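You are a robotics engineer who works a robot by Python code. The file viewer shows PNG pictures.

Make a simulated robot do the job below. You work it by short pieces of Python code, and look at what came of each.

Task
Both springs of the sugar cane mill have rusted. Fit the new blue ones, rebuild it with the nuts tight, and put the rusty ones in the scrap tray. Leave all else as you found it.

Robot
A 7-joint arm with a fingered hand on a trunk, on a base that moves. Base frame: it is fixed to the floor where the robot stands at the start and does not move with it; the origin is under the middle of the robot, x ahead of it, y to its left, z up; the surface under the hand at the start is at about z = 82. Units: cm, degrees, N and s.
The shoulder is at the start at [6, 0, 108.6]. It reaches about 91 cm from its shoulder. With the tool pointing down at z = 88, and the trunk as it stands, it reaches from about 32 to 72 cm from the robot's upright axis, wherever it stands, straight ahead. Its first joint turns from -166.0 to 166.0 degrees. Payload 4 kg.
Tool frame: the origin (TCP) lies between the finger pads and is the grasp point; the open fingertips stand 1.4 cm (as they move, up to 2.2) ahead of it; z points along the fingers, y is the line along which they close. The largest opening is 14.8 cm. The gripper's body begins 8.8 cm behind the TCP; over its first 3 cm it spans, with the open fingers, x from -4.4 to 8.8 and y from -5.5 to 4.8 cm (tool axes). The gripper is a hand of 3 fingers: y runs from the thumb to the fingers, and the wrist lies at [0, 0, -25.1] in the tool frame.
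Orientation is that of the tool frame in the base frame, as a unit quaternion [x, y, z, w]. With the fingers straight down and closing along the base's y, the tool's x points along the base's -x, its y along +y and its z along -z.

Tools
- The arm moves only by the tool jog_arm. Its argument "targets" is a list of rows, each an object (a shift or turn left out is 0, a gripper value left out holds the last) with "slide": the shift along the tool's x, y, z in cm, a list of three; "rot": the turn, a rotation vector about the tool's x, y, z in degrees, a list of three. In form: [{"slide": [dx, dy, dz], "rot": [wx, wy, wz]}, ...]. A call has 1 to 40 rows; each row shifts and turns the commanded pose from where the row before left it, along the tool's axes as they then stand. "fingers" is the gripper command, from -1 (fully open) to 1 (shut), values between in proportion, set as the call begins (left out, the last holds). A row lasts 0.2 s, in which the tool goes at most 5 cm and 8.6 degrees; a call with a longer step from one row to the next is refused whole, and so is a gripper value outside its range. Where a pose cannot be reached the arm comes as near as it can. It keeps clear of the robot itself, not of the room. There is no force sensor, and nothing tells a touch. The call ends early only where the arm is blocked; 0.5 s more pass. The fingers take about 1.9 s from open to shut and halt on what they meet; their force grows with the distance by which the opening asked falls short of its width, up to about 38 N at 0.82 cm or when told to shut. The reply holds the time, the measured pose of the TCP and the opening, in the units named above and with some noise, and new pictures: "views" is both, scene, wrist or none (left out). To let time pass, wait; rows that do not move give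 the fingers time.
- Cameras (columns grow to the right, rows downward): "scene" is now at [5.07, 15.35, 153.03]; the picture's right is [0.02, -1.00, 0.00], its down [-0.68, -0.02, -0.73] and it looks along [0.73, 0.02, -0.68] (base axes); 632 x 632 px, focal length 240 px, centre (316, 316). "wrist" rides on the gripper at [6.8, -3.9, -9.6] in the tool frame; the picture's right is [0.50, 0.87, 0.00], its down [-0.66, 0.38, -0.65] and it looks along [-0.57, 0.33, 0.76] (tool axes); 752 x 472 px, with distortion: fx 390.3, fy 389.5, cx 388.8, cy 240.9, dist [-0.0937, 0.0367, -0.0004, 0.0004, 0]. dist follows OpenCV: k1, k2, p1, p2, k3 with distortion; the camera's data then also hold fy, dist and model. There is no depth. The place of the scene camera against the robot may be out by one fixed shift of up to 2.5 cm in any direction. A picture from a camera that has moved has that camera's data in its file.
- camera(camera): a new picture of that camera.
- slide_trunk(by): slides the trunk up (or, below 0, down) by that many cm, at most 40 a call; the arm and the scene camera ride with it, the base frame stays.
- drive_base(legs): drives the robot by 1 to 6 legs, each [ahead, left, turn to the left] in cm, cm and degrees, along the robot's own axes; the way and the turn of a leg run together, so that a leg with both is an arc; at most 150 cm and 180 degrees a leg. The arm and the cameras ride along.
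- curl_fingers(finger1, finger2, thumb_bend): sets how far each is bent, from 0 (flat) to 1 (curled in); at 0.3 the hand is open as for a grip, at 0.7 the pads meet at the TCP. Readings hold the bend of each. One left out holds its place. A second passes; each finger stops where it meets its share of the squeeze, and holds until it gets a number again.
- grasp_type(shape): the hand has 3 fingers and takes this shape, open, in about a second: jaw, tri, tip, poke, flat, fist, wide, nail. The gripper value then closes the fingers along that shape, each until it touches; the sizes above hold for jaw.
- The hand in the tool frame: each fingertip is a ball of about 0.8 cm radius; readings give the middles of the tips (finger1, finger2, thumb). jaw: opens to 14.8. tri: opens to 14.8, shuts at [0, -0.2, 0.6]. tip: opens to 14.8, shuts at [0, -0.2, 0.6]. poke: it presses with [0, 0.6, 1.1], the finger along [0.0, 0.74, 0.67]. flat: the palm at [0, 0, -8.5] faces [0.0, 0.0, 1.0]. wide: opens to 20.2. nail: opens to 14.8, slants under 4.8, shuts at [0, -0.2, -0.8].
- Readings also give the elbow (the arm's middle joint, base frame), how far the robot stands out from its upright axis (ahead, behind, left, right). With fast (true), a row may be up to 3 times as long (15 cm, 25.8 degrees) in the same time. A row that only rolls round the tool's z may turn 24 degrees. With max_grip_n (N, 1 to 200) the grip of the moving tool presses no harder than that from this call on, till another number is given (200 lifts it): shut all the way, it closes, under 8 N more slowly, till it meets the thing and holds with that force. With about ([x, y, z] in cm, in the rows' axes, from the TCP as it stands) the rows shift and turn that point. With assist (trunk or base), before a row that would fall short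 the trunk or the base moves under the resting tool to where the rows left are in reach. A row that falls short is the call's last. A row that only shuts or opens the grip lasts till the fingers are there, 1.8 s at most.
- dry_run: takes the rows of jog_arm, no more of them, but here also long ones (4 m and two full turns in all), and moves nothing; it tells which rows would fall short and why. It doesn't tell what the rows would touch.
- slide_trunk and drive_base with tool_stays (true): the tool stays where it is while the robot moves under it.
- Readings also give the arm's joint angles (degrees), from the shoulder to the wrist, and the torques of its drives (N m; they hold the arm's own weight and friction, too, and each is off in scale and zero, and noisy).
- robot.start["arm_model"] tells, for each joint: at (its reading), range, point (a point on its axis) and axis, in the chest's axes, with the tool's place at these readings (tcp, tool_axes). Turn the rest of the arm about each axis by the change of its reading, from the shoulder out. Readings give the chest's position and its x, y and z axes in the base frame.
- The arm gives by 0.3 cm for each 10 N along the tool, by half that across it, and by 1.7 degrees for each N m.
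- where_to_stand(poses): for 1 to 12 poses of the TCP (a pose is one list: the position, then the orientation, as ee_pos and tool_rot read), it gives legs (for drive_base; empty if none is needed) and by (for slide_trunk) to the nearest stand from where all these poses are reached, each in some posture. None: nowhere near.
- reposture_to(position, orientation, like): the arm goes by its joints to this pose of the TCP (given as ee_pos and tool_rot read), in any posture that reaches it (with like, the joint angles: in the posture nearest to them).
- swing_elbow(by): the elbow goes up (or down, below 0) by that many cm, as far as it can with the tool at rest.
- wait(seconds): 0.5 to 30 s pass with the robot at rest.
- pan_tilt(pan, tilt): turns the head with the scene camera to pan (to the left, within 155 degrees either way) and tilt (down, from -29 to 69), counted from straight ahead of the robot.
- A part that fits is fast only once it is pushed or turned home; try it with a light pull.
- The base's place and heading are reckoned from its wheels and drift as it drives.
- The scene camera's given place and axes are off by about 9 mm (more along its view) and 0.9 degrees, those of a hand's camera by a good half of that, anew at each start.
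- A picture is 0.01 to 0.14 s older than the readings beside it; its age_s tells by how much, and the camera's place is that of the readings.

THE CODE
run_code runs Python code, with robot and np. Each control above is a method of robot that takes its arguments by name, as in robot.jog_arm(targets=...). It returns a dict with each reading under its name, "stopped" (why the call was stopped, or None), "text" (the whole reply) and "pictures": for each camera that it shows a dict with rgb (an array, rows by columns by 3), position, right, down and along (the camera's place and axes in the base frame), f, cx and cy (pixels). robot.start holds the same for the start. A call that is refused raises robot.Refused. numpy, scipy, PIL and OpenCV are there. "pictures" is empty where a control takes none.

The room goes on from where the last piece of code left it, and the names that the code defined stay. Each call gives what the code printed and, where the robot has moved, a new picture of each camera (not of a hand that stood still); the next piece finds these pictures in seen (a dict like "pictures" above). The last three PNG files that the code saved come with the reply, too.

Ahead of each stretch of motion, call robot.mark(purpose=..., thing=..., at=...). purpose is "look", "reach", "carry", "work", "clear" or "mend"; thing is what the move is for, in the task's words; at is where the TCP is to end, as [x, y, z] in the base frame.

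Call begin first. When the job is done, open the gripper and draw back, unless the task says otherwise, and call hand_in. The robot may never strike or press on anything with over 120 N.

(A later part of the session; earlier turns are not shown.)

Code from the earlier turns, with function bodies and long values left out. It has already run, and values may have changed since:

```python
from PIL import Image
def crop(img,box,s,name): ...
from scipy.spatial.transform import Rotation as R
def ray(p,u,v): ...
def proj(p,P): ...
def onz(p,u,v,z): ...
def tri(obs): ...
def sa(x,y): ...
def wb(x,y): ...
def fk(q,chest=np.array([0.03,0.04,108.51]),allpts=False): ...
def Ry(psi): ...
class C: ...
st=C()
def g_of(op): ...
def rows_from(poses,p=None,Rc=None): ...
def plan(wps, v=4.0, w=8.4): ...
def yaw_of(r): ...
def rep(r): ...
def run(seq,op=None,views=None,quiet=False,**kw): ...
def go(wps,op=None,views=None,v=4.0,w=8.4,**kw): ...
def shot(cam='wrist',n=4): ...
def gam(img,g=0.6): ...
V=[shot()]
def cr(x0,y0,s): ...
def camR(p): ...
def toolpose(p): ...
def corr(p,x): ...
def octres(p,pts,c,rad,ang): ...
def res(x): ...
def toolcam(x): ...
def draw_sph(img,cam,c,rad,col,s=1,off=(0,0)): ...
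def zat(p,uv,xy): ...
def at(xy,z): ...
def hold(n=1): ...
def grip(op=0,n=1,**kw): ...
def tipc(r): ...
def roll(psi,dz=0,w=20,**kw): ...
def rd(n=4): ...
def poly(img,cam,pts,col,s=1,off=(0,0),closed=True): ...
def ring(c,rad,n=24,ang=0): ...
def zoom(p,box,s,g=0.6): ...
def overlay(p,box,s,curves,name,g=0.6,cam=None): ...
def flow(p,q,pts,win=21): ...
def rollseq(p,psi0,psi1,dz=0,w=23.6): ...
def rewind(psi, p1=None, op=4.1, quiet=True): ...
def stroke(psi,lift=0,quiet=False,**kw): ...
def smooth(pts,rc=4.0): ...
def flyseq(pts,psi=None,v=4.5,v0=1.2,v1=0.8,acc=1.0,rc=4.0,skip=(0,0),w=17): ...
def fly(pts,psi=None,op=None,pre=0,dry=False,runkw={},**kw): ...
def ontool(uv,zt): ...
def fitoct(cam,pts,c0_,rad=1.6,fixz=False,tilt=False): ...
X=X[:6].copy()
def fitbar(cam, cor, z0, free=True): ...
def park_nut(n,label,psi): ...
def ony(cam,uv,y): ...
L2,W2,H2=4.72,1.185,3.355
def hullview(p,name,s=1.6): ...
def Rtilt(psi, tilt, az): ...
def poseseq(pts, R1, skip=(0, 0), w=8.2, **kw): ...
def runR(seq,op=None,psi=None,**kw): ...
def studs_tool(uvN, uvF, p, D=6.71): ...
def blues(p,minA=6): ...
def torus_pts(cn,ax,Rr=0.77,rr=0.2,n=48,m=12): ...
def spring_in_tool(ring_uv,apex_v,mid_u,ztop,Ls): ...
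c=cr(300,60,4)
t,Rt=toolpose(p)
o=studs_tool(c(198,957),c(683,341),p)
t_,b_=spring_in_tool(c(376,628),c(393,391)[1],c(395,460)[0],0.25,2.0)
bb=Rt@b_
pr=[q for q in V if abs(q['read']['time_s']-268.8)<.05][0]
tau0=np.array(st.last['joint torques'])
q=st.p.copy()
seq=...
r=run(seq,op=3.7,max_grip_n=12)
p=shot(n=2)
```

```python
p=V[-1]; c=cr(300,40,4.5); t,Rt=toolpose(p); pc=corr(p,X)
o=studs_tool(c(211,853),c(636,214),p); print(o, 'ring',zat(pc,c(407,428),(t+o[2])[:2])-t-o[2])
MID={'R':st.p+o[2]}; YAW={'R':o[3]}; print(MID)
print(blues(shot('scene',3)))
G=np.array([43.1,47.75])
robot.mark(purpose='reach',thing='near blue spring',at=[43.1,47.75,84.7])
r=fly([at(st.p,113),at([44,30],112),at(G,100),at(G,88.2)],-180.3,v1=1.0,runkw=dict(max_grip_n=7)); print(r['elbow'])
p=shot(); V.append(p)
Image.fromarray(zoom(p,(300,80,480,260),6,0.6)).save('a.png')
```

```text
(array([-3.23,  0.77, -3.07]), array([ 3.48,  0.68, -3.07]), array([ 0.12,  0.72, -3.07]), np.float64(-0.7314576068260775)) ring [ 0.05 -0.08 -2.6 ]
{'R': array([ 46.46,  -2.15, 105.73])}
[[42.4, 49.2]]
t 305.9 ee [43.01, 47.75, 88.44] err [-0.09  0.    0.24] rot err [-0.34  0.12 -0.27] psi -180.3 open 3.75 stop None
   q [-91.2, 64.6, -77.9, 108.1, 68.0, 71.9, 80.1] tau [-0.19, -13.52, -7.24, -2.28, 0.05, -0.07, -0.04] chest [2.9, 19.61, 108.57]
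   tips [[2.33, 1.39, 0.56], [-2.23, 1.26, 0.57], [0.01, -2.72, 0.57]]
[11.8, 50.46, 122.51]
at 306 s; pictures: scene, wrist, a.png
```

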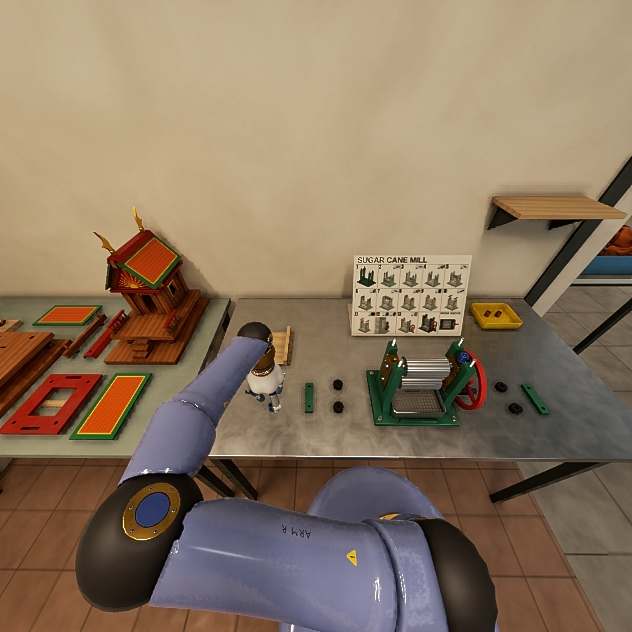

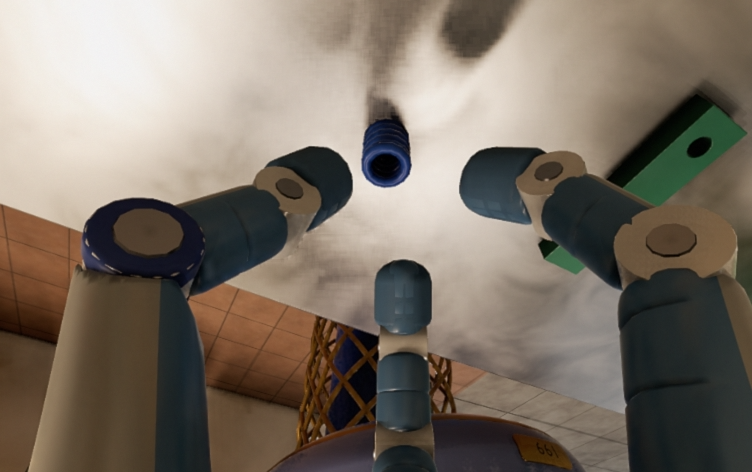

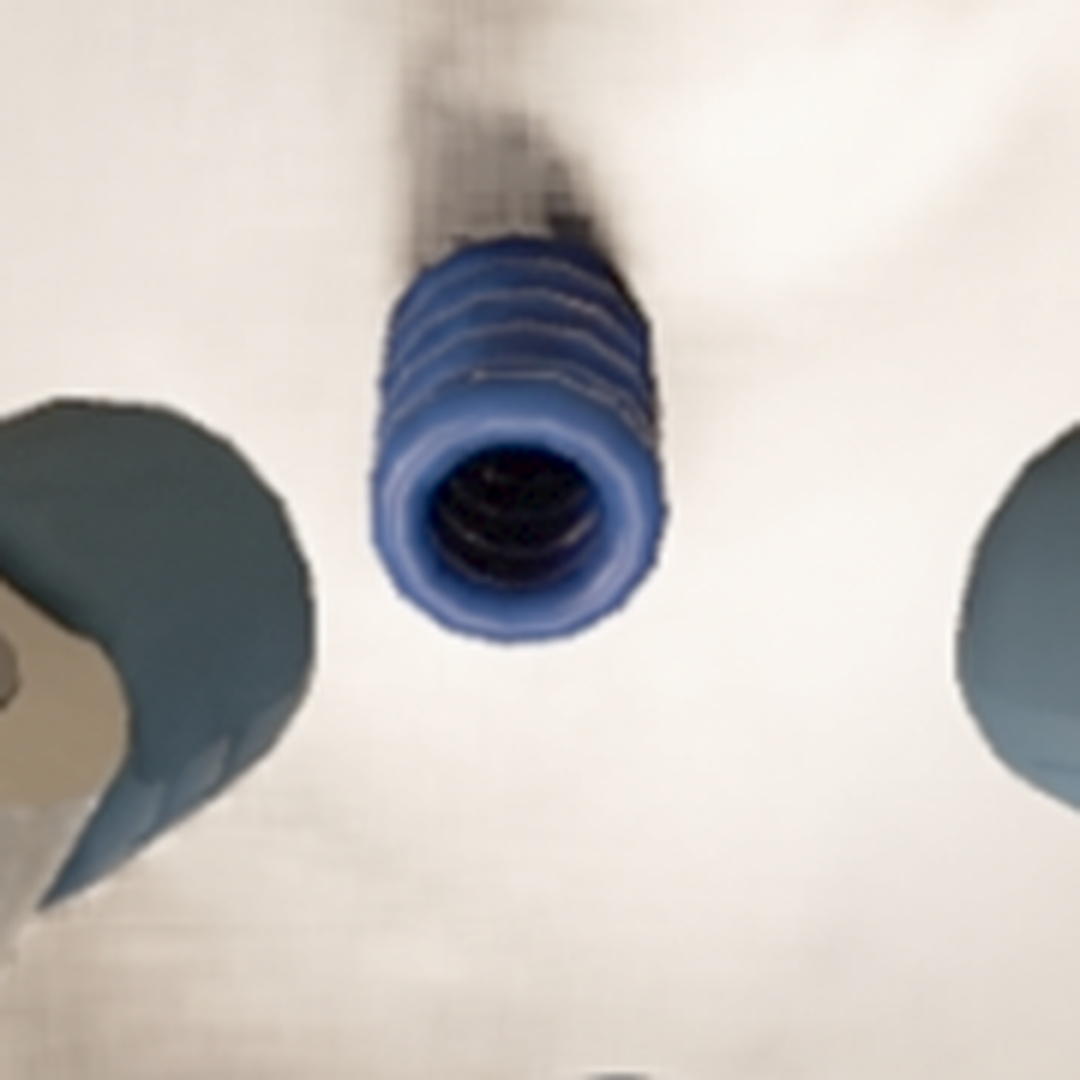

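```python
p=V[-1]; pc=corr(p,X); c=cr(300,80,6); t,Rt=toolpose(p); print('tool',t)
for z in (84.4,84.6,84.8):
    P=onz(pc,*c(519,511),z); print(z,P-t,'OD',np.linalg.norm(onz(pc,*c(371,508),z)-onz(pc,*c(668,508),z)))
P=onz(pc,*c(519,511),84.6)-t
# take the small standing offset of the readings into the tracked pose
st.R=R.from_rotvec([-0.28,0.2,-0.1],degrees=True).as_matrix()@st.R; st.p=st.p+np.array([-0.08,0.04,0.18])
G=st.p[:2]+P[:2]-np.array([0.05,0.8]); Z=st.p[2]+P[2]+0.22; print(G,Z)
r=robot.curl_fingers(finger1=0.64,finger2=0.64,thumb_bend=0.57); st.last=r
r=go([(at(G,87),None,0.8),(at(G,Z),None,0.7)])
p=shot(n=2); V.append(p)
Image.fromarray(zoom(p,(280,110,520,330),5,0.6)).save('a.png')
```

```text
tool [43.12 47.74 88.43]
84.4 [-0.31  0.55 -4.03] OD 1.9110596283631291
84.6 [-0.21  0.6  -3.83] OD 1.8821682297505915
84.8 [-0.11  0.66 -3.63] OD 1.8532768311380503
[42.76 47.59] 84.77351078665565
t 308.4 ee [42.65, 47.71, 84.76] err [-0.11  0.12 -0.01] rot err [0.12 0.23 0.19] psi -180.3 open 3.11 stop None
   q [-90.2, 67.3, -74.1, 109.8, 72.8, 68.7, 76.9] tau [0.29, -13.77, -6.73, -2.11, 0.09, -0.1, -0.02] chest [2.91, 19.6, 108.6]
   tips [[1.64, 1.04, 0.51], [-1.7, 1.0, 0.64], [0.04, -3.34, 0.66]]
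at 308 s; pictures: scene, wrist, a.png
```

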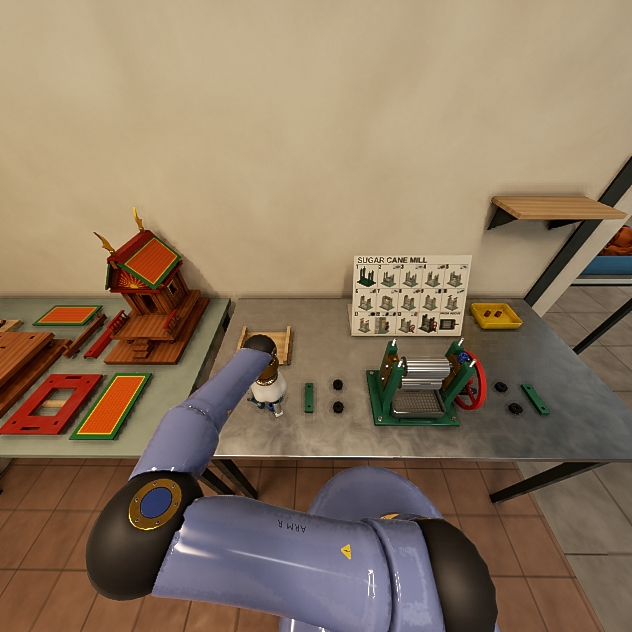

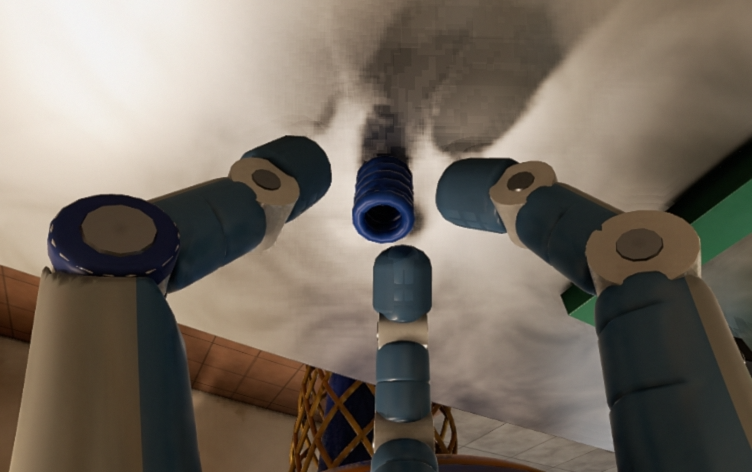

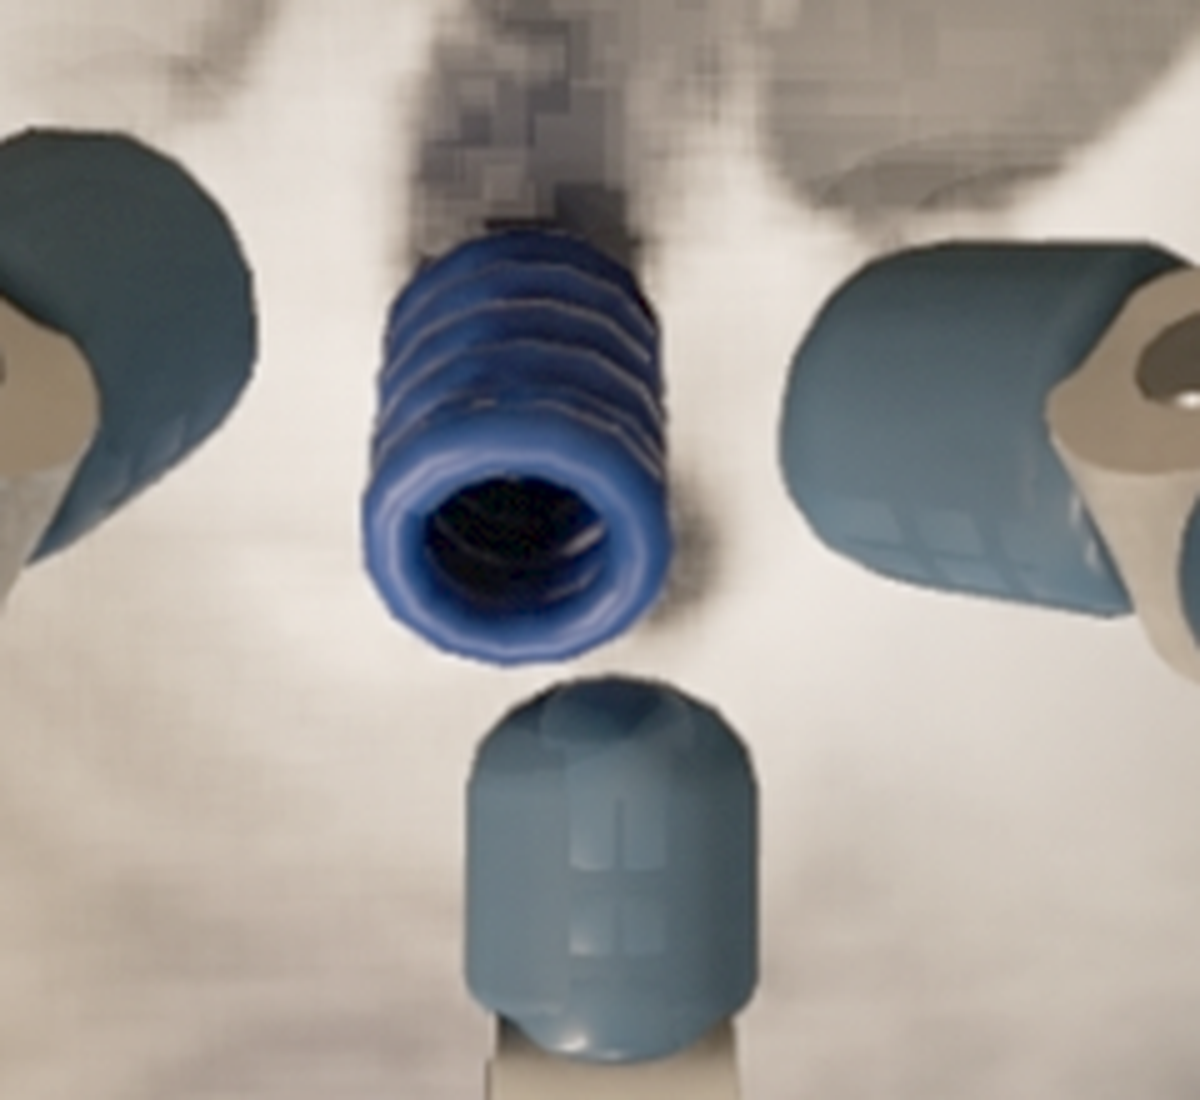

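```python
MID['R']=MID['R']+np.array([-0.08,0.04,0.18]); MID['L']=MID['R']+np.array([0.19,17.0,0])
r=robot.curl_fingers(finger1=0.72,finger2=0.72,thumb_bend=0.72); st.last=r; print(r['fingertips'])
r=run(hold(3),op=0,max_grip_n=7)
p=shot(n=1); V.append(p)
Image.fromarray(zoom(p,(280,110,520,330),4,0.6)).save('b.png')
T=np.array(r['fingertips'])
if T[2,1]<-1.4:
    robot.mark(purpose='carry',thing='near blue spring',at=[46.45,14.55,103.5])
    G=np.array([46.45,14.55])
    r=fly([at(st.p,100),at([44,30],113),at(G,114),at(G,109.0)],-180.6,v0=0.6,v1=1.0); print(r['elbow'])
    p=shot(); V.append(p)
    Image.fromarray(zoom(p,(260,40,560,300),4,0.6)).save('a.png')
```

```text
[[1.13, 0.61, 0.63], [-1.11, 0.6, 0.51], [0.05, -2.28, 0.74]]
t 310.5 ee [42.65, 47.71, 84.76] err [-0.11  0.12 -0.01] rot err [0.12 0.23 0.19] psi -180.3 open 1.48 stop None
   q [-90.2, 67.3, -74.1, 109.8, 72.8, 68.7, 76.9] tau [0.04, -13.41, -7.11, -2.21, 0.02, -0.02, 0.02] chest [2.91, 19.61, 108.6]
   tips [[0.86, 0.64, 0.63], [-1.02, 0.53, 0.55], [0.01, -2.05, 0.6]]
t 314.1 ee [46.52, 14.37, 108.99] err [ 0.07 -0.18 -0.01] rot err [0.   0.11 0.03] psi -180.6 open 1.52 stop None
   q [-62.2, 32.4, -94.1, 105.7, 33.0, 79.1, 50.8] tau [-0.23, -6.78, -4.51, -5.09, 0.11, -0.05, 0.06] chest [2.91, 19.6, 108.62]
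   tips [[0.86, 0.64, 0.63], [-0.89, 0.62, 0.55], [0.01, -2.05, 0.6]]
[20.36, 33.5, 137.34]
at 314 s; pictures: scene, wrist, b.png, a.png
```

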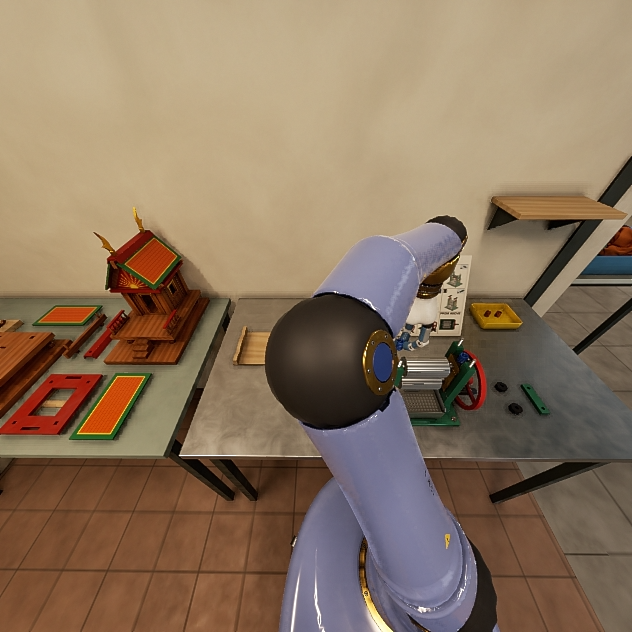

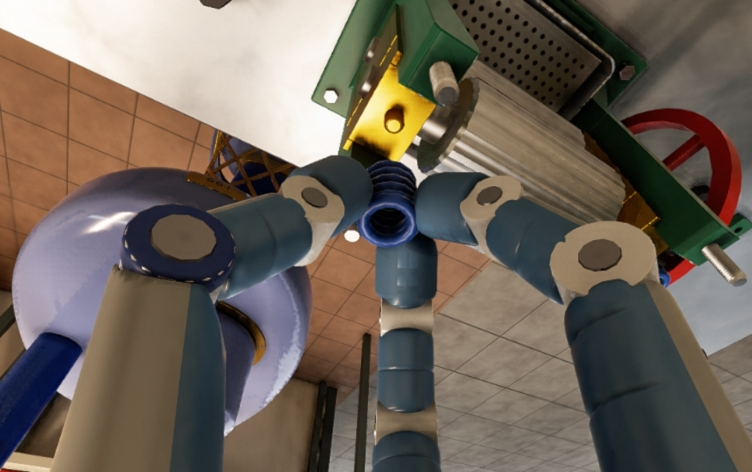

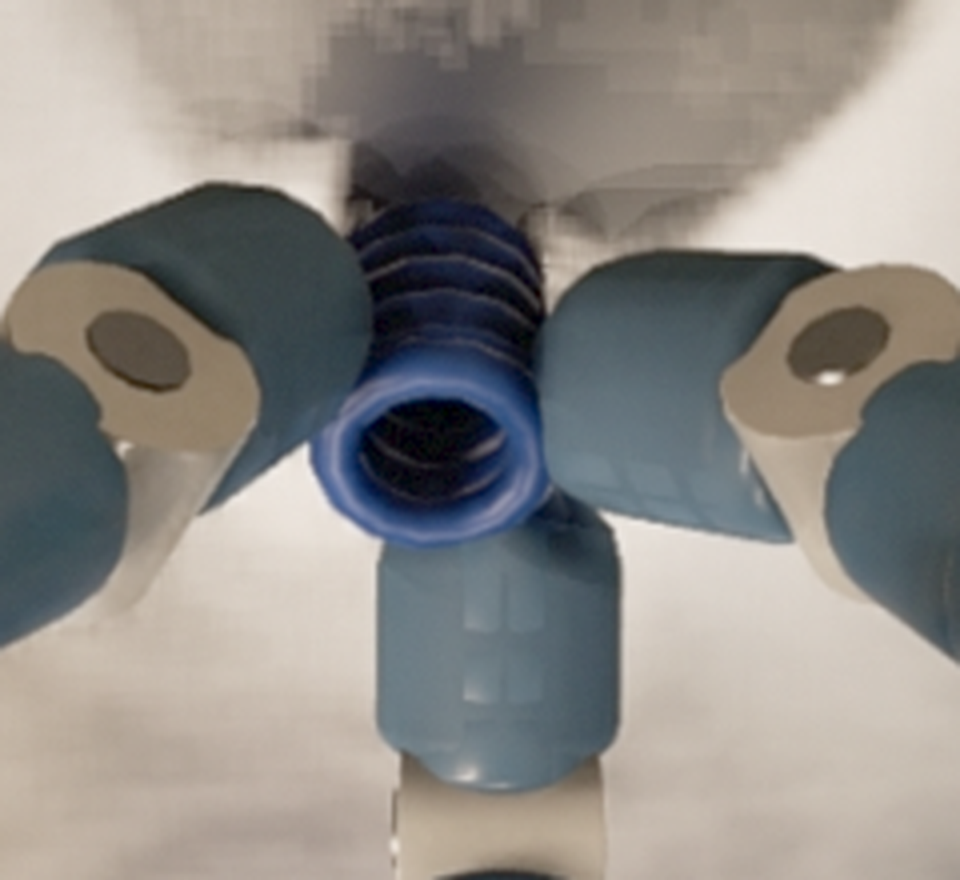

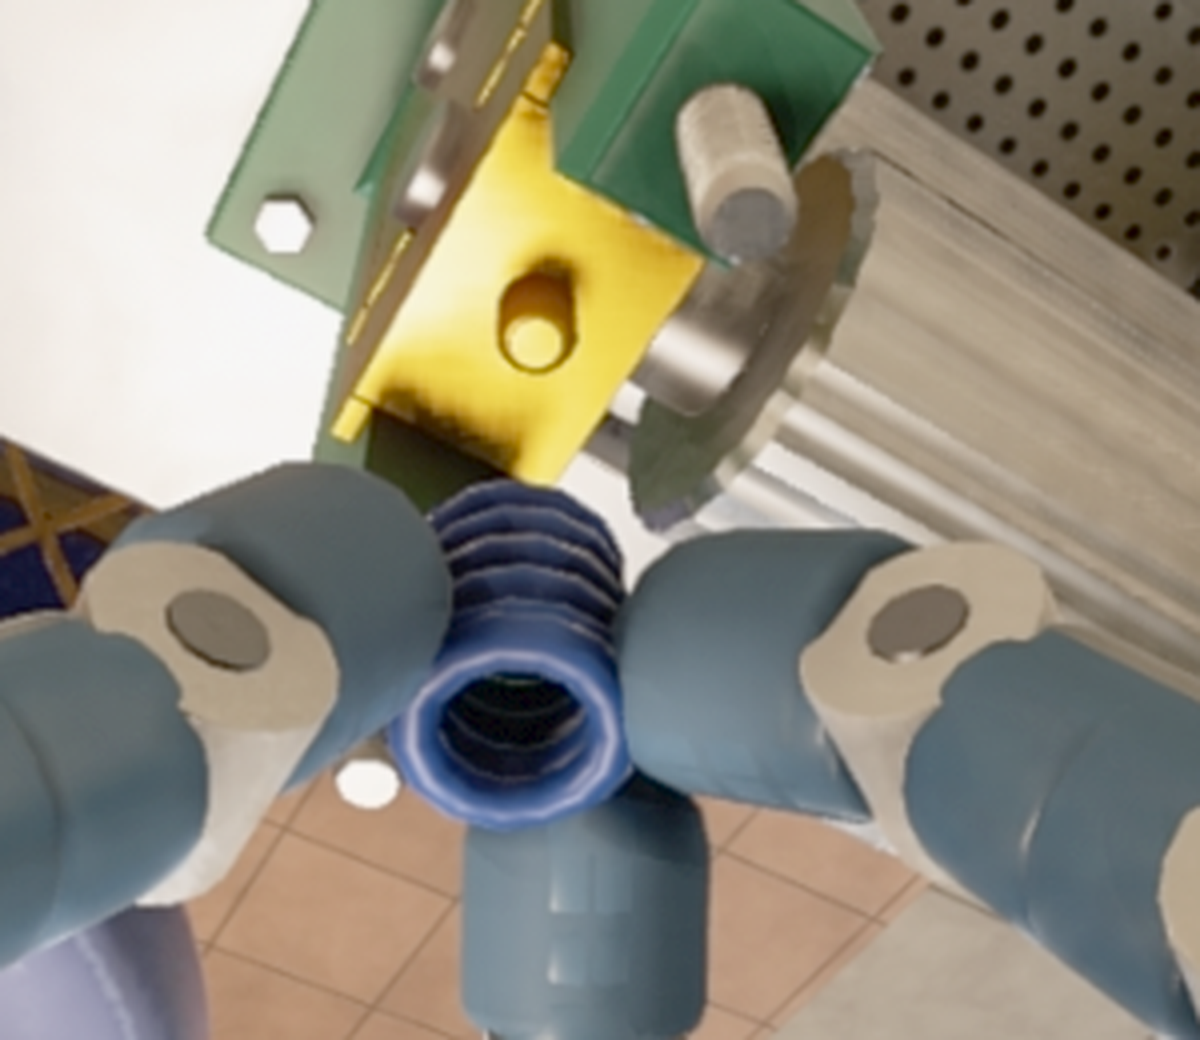

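```python
p=V[-1]; c=cr(260,40,4); t,Rt=toolpose(p)
o=studs_tool(c(367,782),c(749,225),p); print(o)
t_,b_=spring_in_tool(c(512,724),c(517,481)[1],c(521,560)[0],0.2,2.0); bb=Rt@b_; print(t_,b_,bb)
G=st.p[:2]+o[2][:2]-bb[:2]; ZS=st.p[2]+o[2][2]; print(G,ZS)
r=go([(at(G,107.5),None,1.0),(at(G,ZS-0.9),None,0.8)])
p=shot(); V.append(p)
Image.fromarray(zoom(p,(300,60,540,360),4,0.6)).save('a.png')
```

```text
(array([-3.34,  0.5 , -2.98]), array([ 3.37,  0.4 , -2.98]), array([ 0.01,  0.45, -2.98]), np.float64(-0.8675313242410196))
[-0.05 -0.62  0.2 ] [-0.03 -0.56  2.2 ] [-0.03  0.56 -2.2 ]
[46.49 14.44] 106.0220123179378
t 315.5 ee [46.58, 14.56, 105.04] err [ 0.09  0.12 -0.08] rot err [0.   0.11 0.03] psi -180.6 open 1.47 stop None
   q [-60.2, 34.3, -90.5, 110.4, 36.0, 73.7, 48.5] tau [-0.31, -8.1, -4.67, -5.09, 0.04, -0.06, 0.03] chest [2.91, 19.6, 108.59]
   tips [[0.86, 0.64, 0.63], [-0.89, 0.62, 0.55], [-0.02, -2.1, 0.68]]
at 316 s; pictures: scene, wrist, a.png
```

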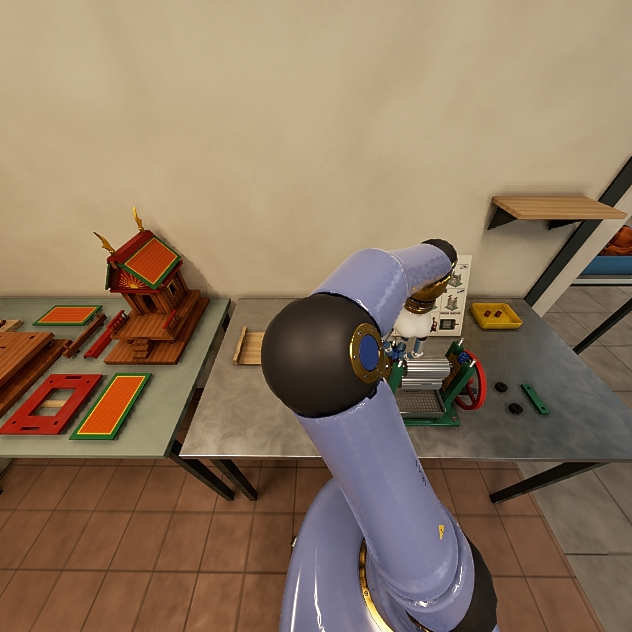

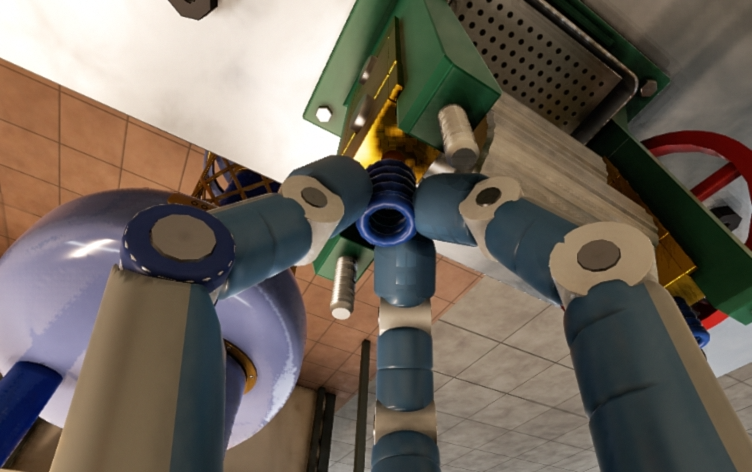

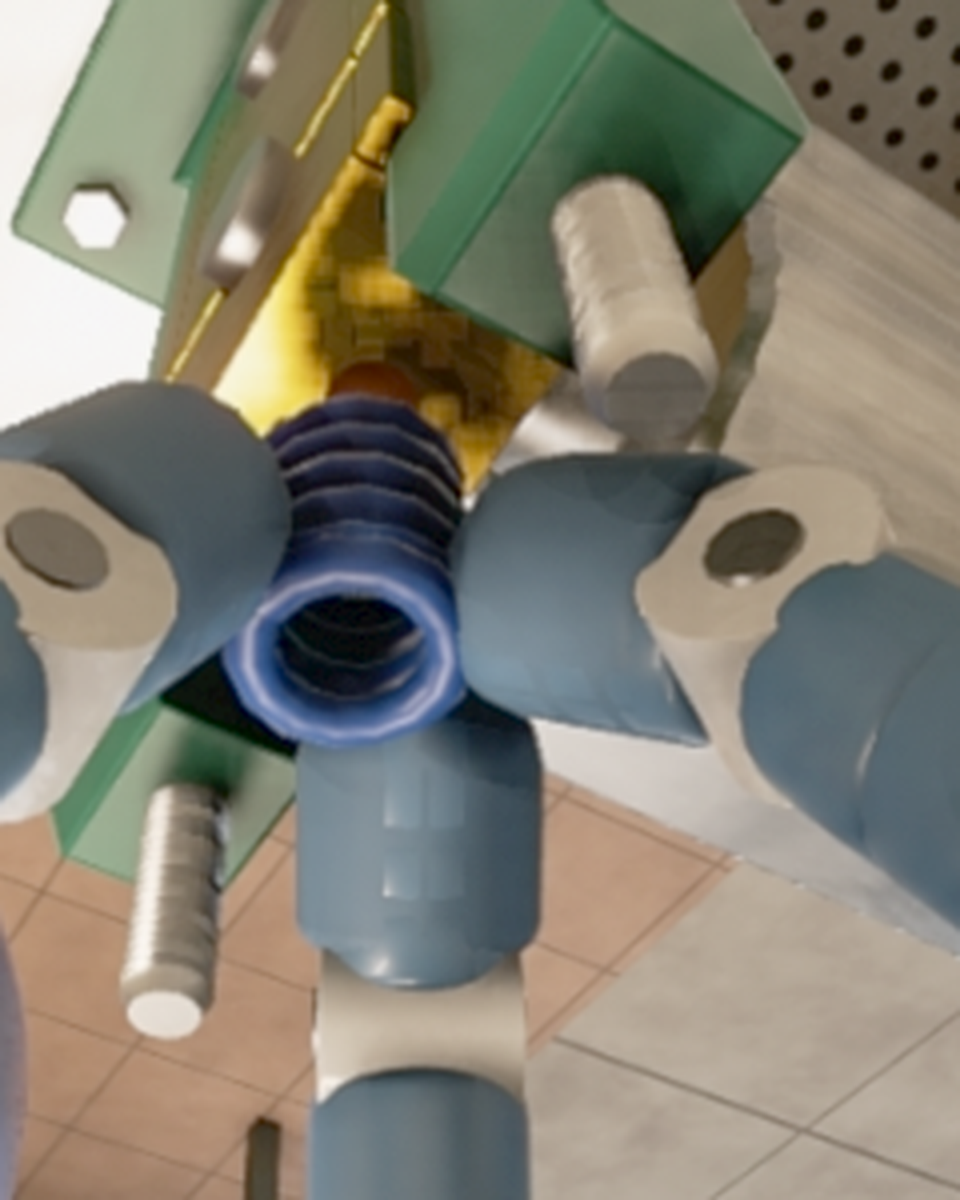

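```python
p=V[-1]; c=cr(300,60,4); t,Rt=toolpose(p)
o=studs_tool(c(163,1014),c(656,395),p); print(o)
t_,b_=spring_in_tool(c(348,642),c(360,395)[1],c(358,470)[0],0.2,2.0); bb=Rt@b_
res=o[2][:2]-bb[:2]; print('spring bottom',bb,'residual',res)
MID['L']=st.p+o[2]; YAW['L']=o[3]
G=st.p[:2]+res; Z=st.p[2]+o[2][2]-2.52
tau0=np.array(st.last['joint torques'])
r=go([(at(G,st.p[2]-0.2),None,0.3),(at(G,Z),None,0.35)])
print(np.array(r['joint torques'])-tau0)
p=shot(n=2); V.append(p)
Image.fromarray(np.hstack([zoom(q,(300,90,520,370),3.5,0.6) for q in (p,pr)])).save('a.png')
```

```text
(array([-3.37,  0.55,  1.07]), array([3.34, 0.46, 1.07]), array([-0.02,  0.5 ,  1.07]), np.float64(-0.761716961296553))
spring bottom [ 0.02  0.61 -2.2 ] residual [-0.03 -0.11]
t 316.8 ee [46.49, 14.27, 103.62] err [ 0.04 -0.06 -0.05] rot err [0.   0.11 0.03] psi -180.6 open 1.47 stop None
   q [-59.2, 34.8, -89.0, 112.0, 36.9, 71.6, 47.7] tau [-0.41, -7.86, -4.72, -4.88, 0.02, -0.02, 0.0] chest [2.92, 19.6, 108.59]
   tips [[0.88, 0.65, 0.53], [-0.89, 0.62, 0.55], [-0.02, -2.1, 0.68]]
[-0.1   0.24 -0.05  0.21 -0.02  0.04 -0.03]
at 317 s; pictures: scene, wrist, a.png
```

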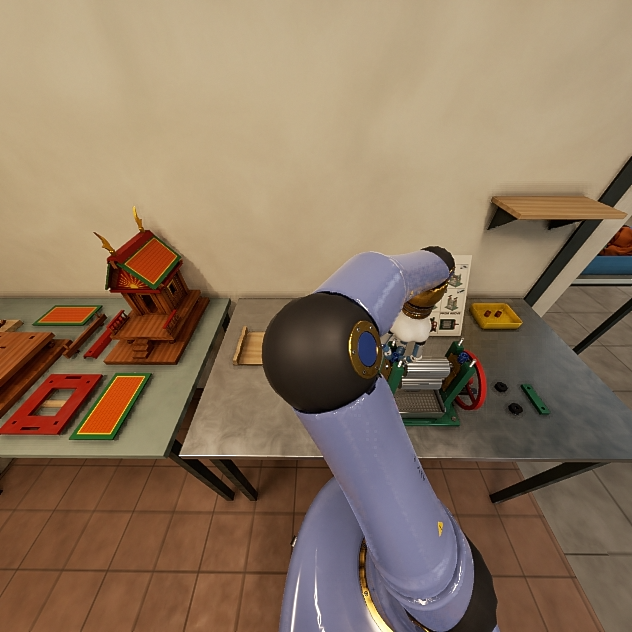

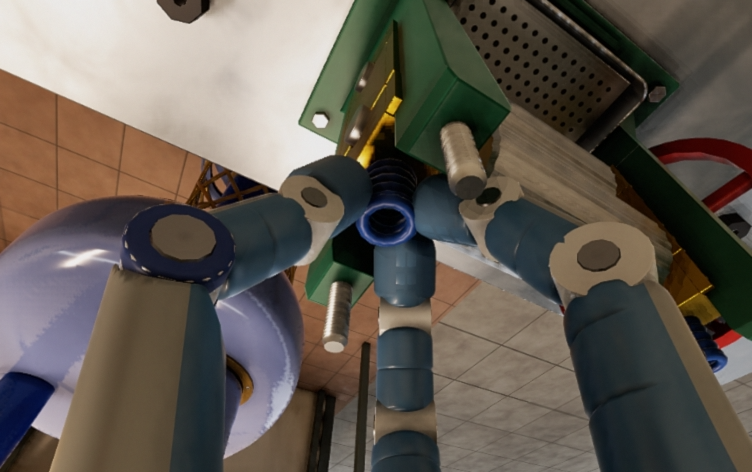

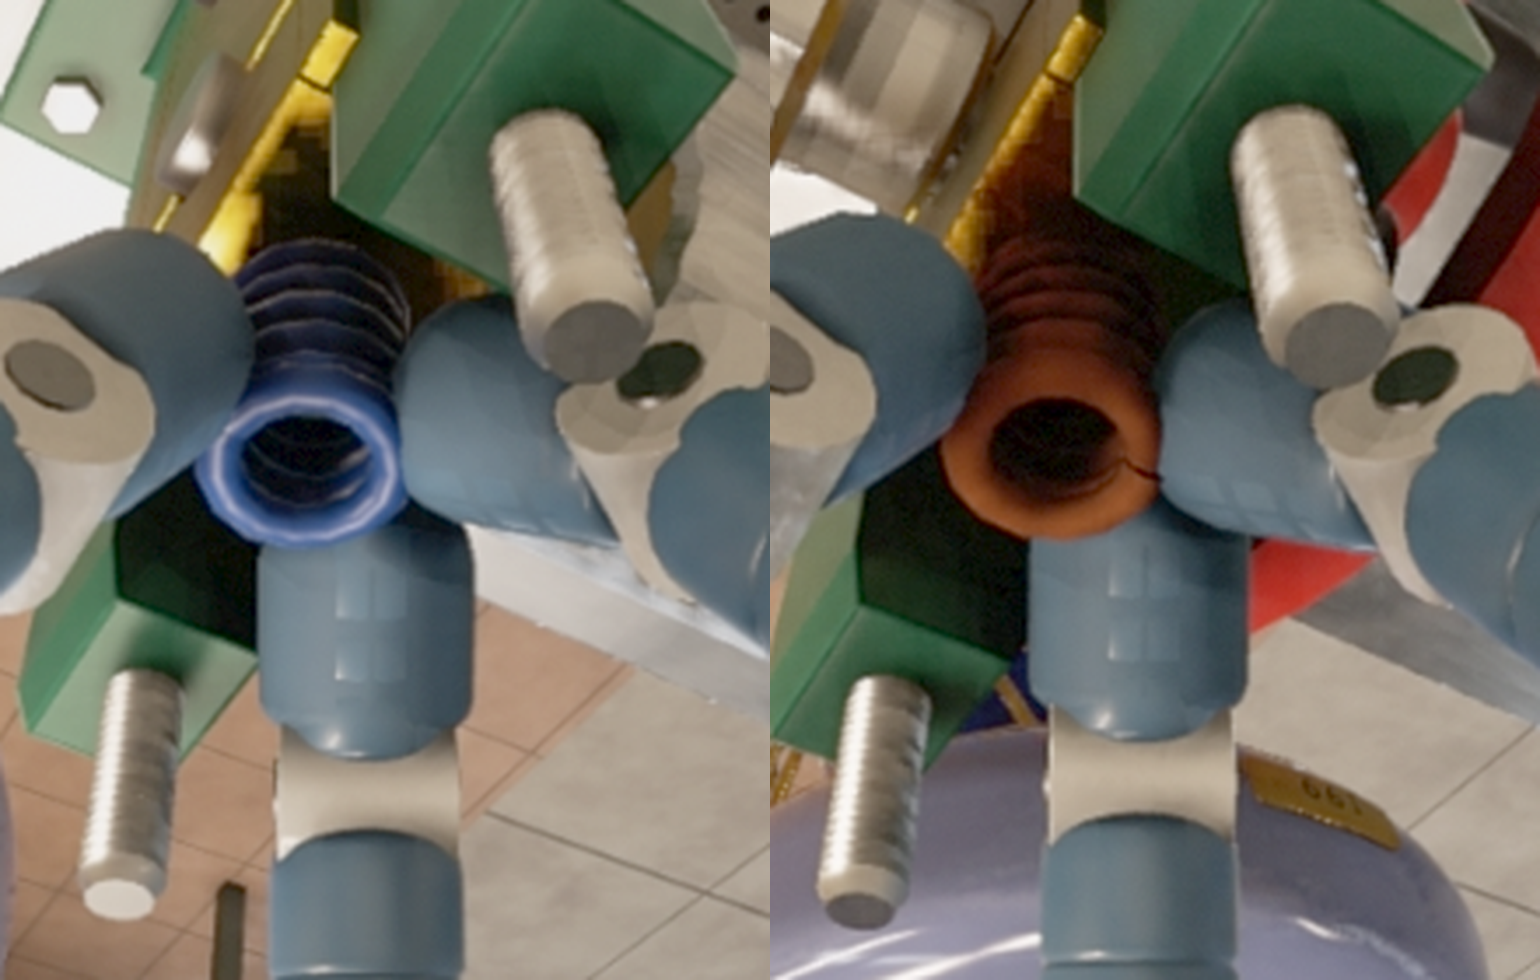

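```python
robot.mark(purpose='clear',thing='near blue spring',at=list(at(st.p,109)))
q=st.p.copy()
seq=[(q+[0,-0.08,0],st.psi),(q+[0,-0.15,0],st.psi),(q+[0,-0.2,0],st.psi),(q+[0,-0.2,0.1],st.psi)]+[(q+[0,-0.2,z],st.psi) for z in (0.6,1.4,2.5,4,5.5)]
r=run(seq,op=3.7,max_grip_n=12)
p=shot(n=2); V.append(p)
Image.fromarray(zoom(p,(300,40,520,280),4.5,0.6)).save('b.png')
G=np.array([44.7,37.45])
robot.mark(purpose='reach',thing='left top bar',at=[44.7,37.45,83.5])
r=fly([at(st.p,112.5),at([45,35],109),at(G,86.6)],-90.4,skip=(2,3),v1=1.0,op=5.0); print(r['elbow'])
r=robot.curl_fingers(finger1=0.59,finger2=0.59,thumb_bend=0.48); st.last=r; print(r['fingertips'])
p=shot(); V.append(p)
Image.fromarray(zoom(p,(200,40,620,360),3,0.65)).save('a.png')
```

```text
t 319.8 ee [46.45, 14.13, 109.18] err [-0.   -0.    0.01] rot err [-0.11  0.    0.03] psi -180.6 open 3.73 stop None
   q [-61.6, 32.8, -94.4, 105.5, 33.4, 79.4, 50.0] tau [0.42, -6.9, -4.16, -5.52, 0.01, 0.05, 0.03] chest [2.92, 19.57, 108.73]
   tips [[2.3, 1.27, 0.68], [-2.32, 1.32, 0.59], [0.02, -2.69, 0.63]]
t 322.9 ee [44.67, 37.39, 86.49] err [-0.03 -0.06 -0.11] rot err [-0.08  0.24 -0.25] psi -90.4 open 4.97 stop None
   q [-68.8, 40.8, -53.0, 118.2, 47.2, 45.5, -13.1] tau [-0.11, -11.81, -4.08, -3.52, 0.08, -0.06, -0.02] chest [3.01, 19.56, 108.55]
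   tips [[2.89, 1.61, 0.58], [-2.79, 1.61, 0.6], [-0.03, -3.31, 0.58]]
[20.01, 40.79, 132.46]
[[2.49, 1.44, 0.6], [-2.51, 1.44, 0.57], [0.06, -4.79, 0.67]]
at 324 s; pictures: scene, wrist, b.png, a.png
```

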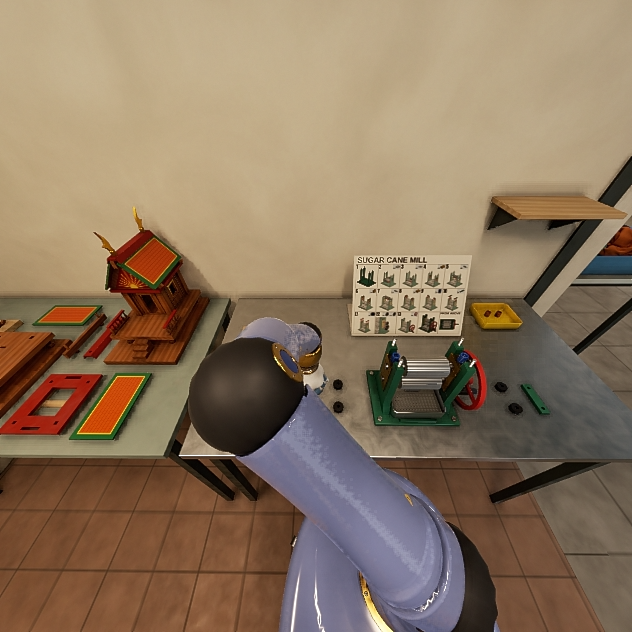

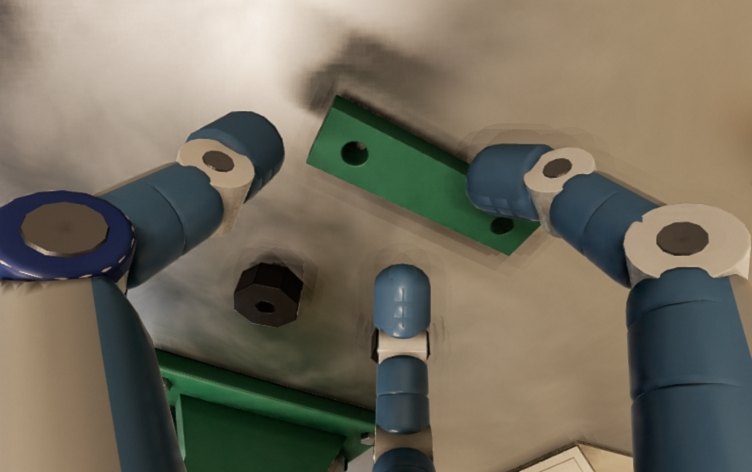

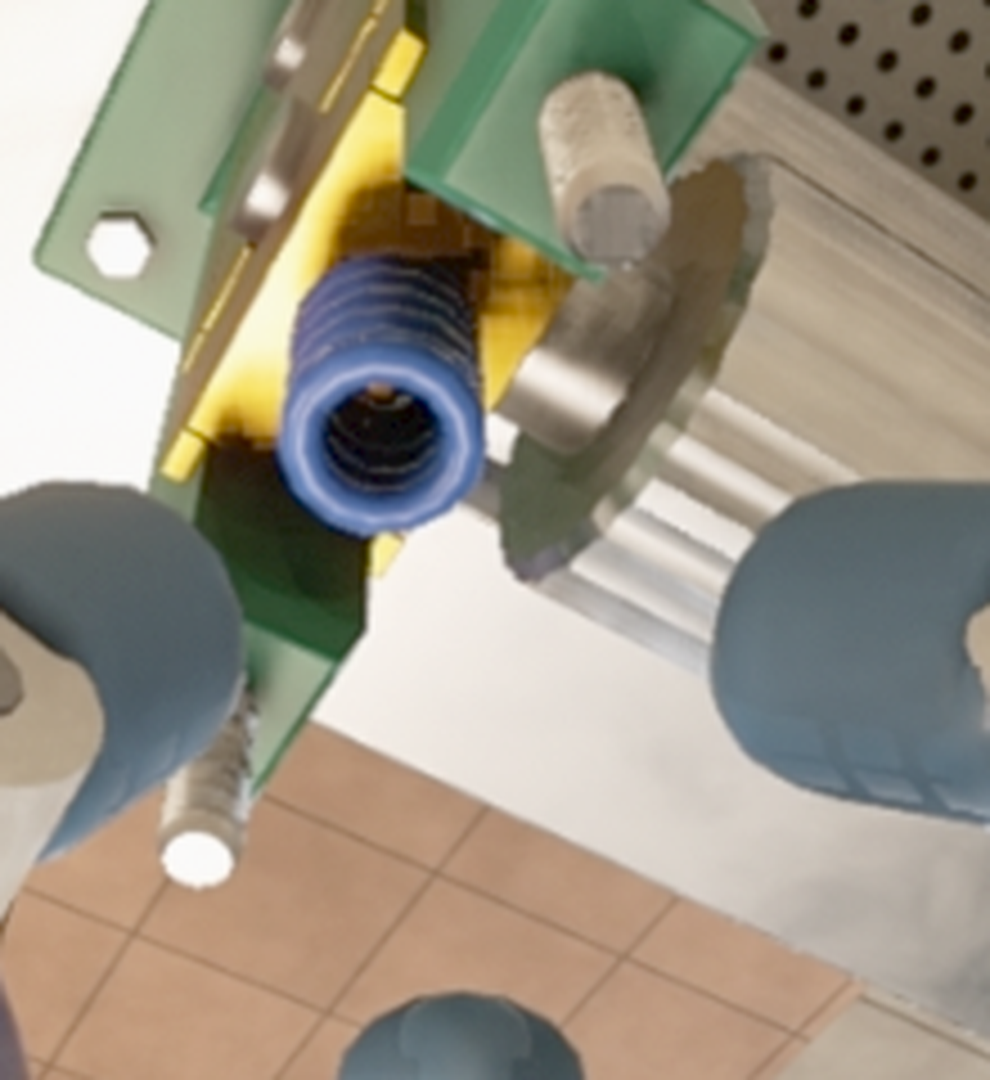

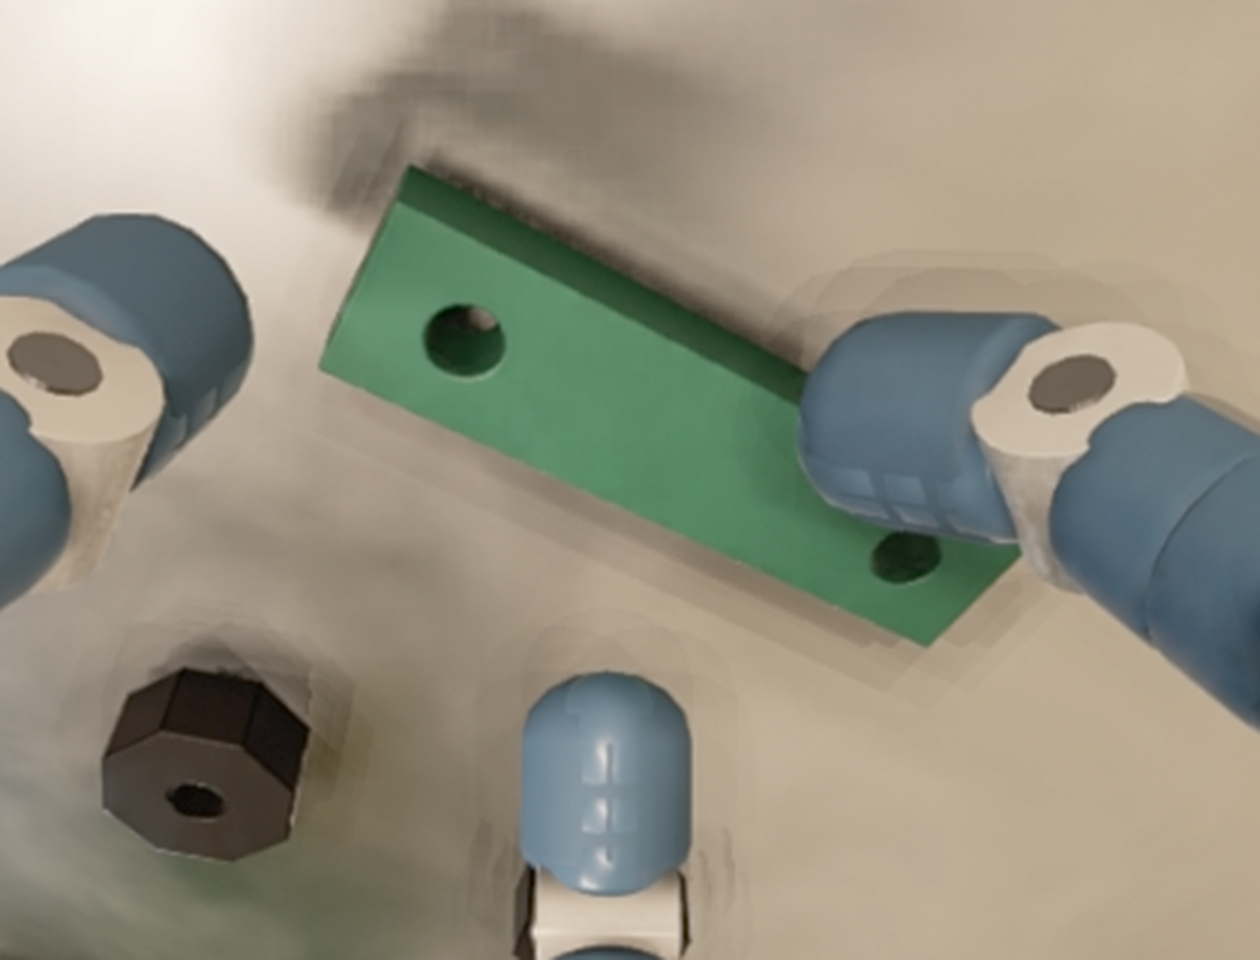

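```python
p=V[-1]; pc=corr(p,X); c=cr(200,40,3); t,Rt=toolpose(p)
cor=[((-L2,W2,0),c(397,201)),((-L2,-W2,0),c(320,367)),((L2,-W2,0),c(928,647)),((-L2,W2,-1),c(410,165)),((-H2,0,0),c(465,341)),((H2,0,0),c(906,556))]
x,f=fitbar(pc,cor,[45,37,83,0,0,0],free=False); print(x,f,'rel',x[:3]-t)
print('nut NL',fitoct(pc,[c(*q) for q in [(160,735),(240,741),(295,783),(291,830),(233,860),(155,850),(104,810),(105,760)]],(42.5,28.7,84.2)))
yaw=x[3]; G=st.p[:2]+(x[:2]-t[:2])-1.2*np.array([np.cos(np.radians(yaw)),np.sin(np.radians(yaw))]); print(G)
r=go([(at(G,85),-90+yaw,0.8),(at(G,83.55),None,0.5)])
r=robot.curl_fingers(finger1=0.66,finger2=0.66,thumb_bend=0.545); st.last=r; print(r['fingertips'])
r=run(hold(3),op=0,max_grip_n=9)
p=shot(n=2); V.append(p)
Image.fromarray(zoom(p,(200,40,620,360),3,0.65)).save('a.png')
```

```text
[46.11 37.35 83.45  0.39  0.    0.  ] [ 0.64 -0.25 -0.2   0.04 -0.21  0.08 -0.27  0.9  -0.45 -0.75  0.46  0.01  0.04  0.03] rel [ 1.32  0.03 -3.19]
nut NL (array([42.5 , 28.35, 84.07, 39.38,  0.  ,  0.  ]), np.float64(1.0286587450950972))
[44.82 37.47]
t 325.4 ee [44.85, 37.56, 83.48] err [ 0.03  0.09 -0.07] rot err [-0.    0.32 -0.07] psi -89.6 open 5.25 stop None
   q [-65.4, 43.8, -48.3, 118.1, 50.8, 42.0, -16.4] tau [0.42, -12.14, -3.89, -3.12, 0.1, -0.06, -0.03] chest [3.02, 19.57, 108.54]
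   tips [[2.49, 1.44, 0.6], [-2.51, 1.44, 0.57], [0.06, -4.79, 0.67]]
[[1.91, 1.08, 0.76], [-1.79, 1.14, 0.77], [0.02, -3.76, 0.45]]
t 327.7 ee [44.91, 37.49, 83.55] err [0.09 0.02 0.  ] rot err [-0.08  0.08 -0.15] psi -89.6 open 3.68 stop None
   q [-65.6, 43.6, -48.4, 118.2, 50.7, 41.9, -16.3] tau [-0.28, -11.64, -3.05, -2.5, 0.04, 0.29, -0.01] chest [3.01, 19.56, 108.55]
   tips [[1.7, 0.79, 0.75], [-1.81, 0.91, 0.75], [0.05, -3.57, 0.59]]
at 328 s; pictures: scene, wrist, a.png
```

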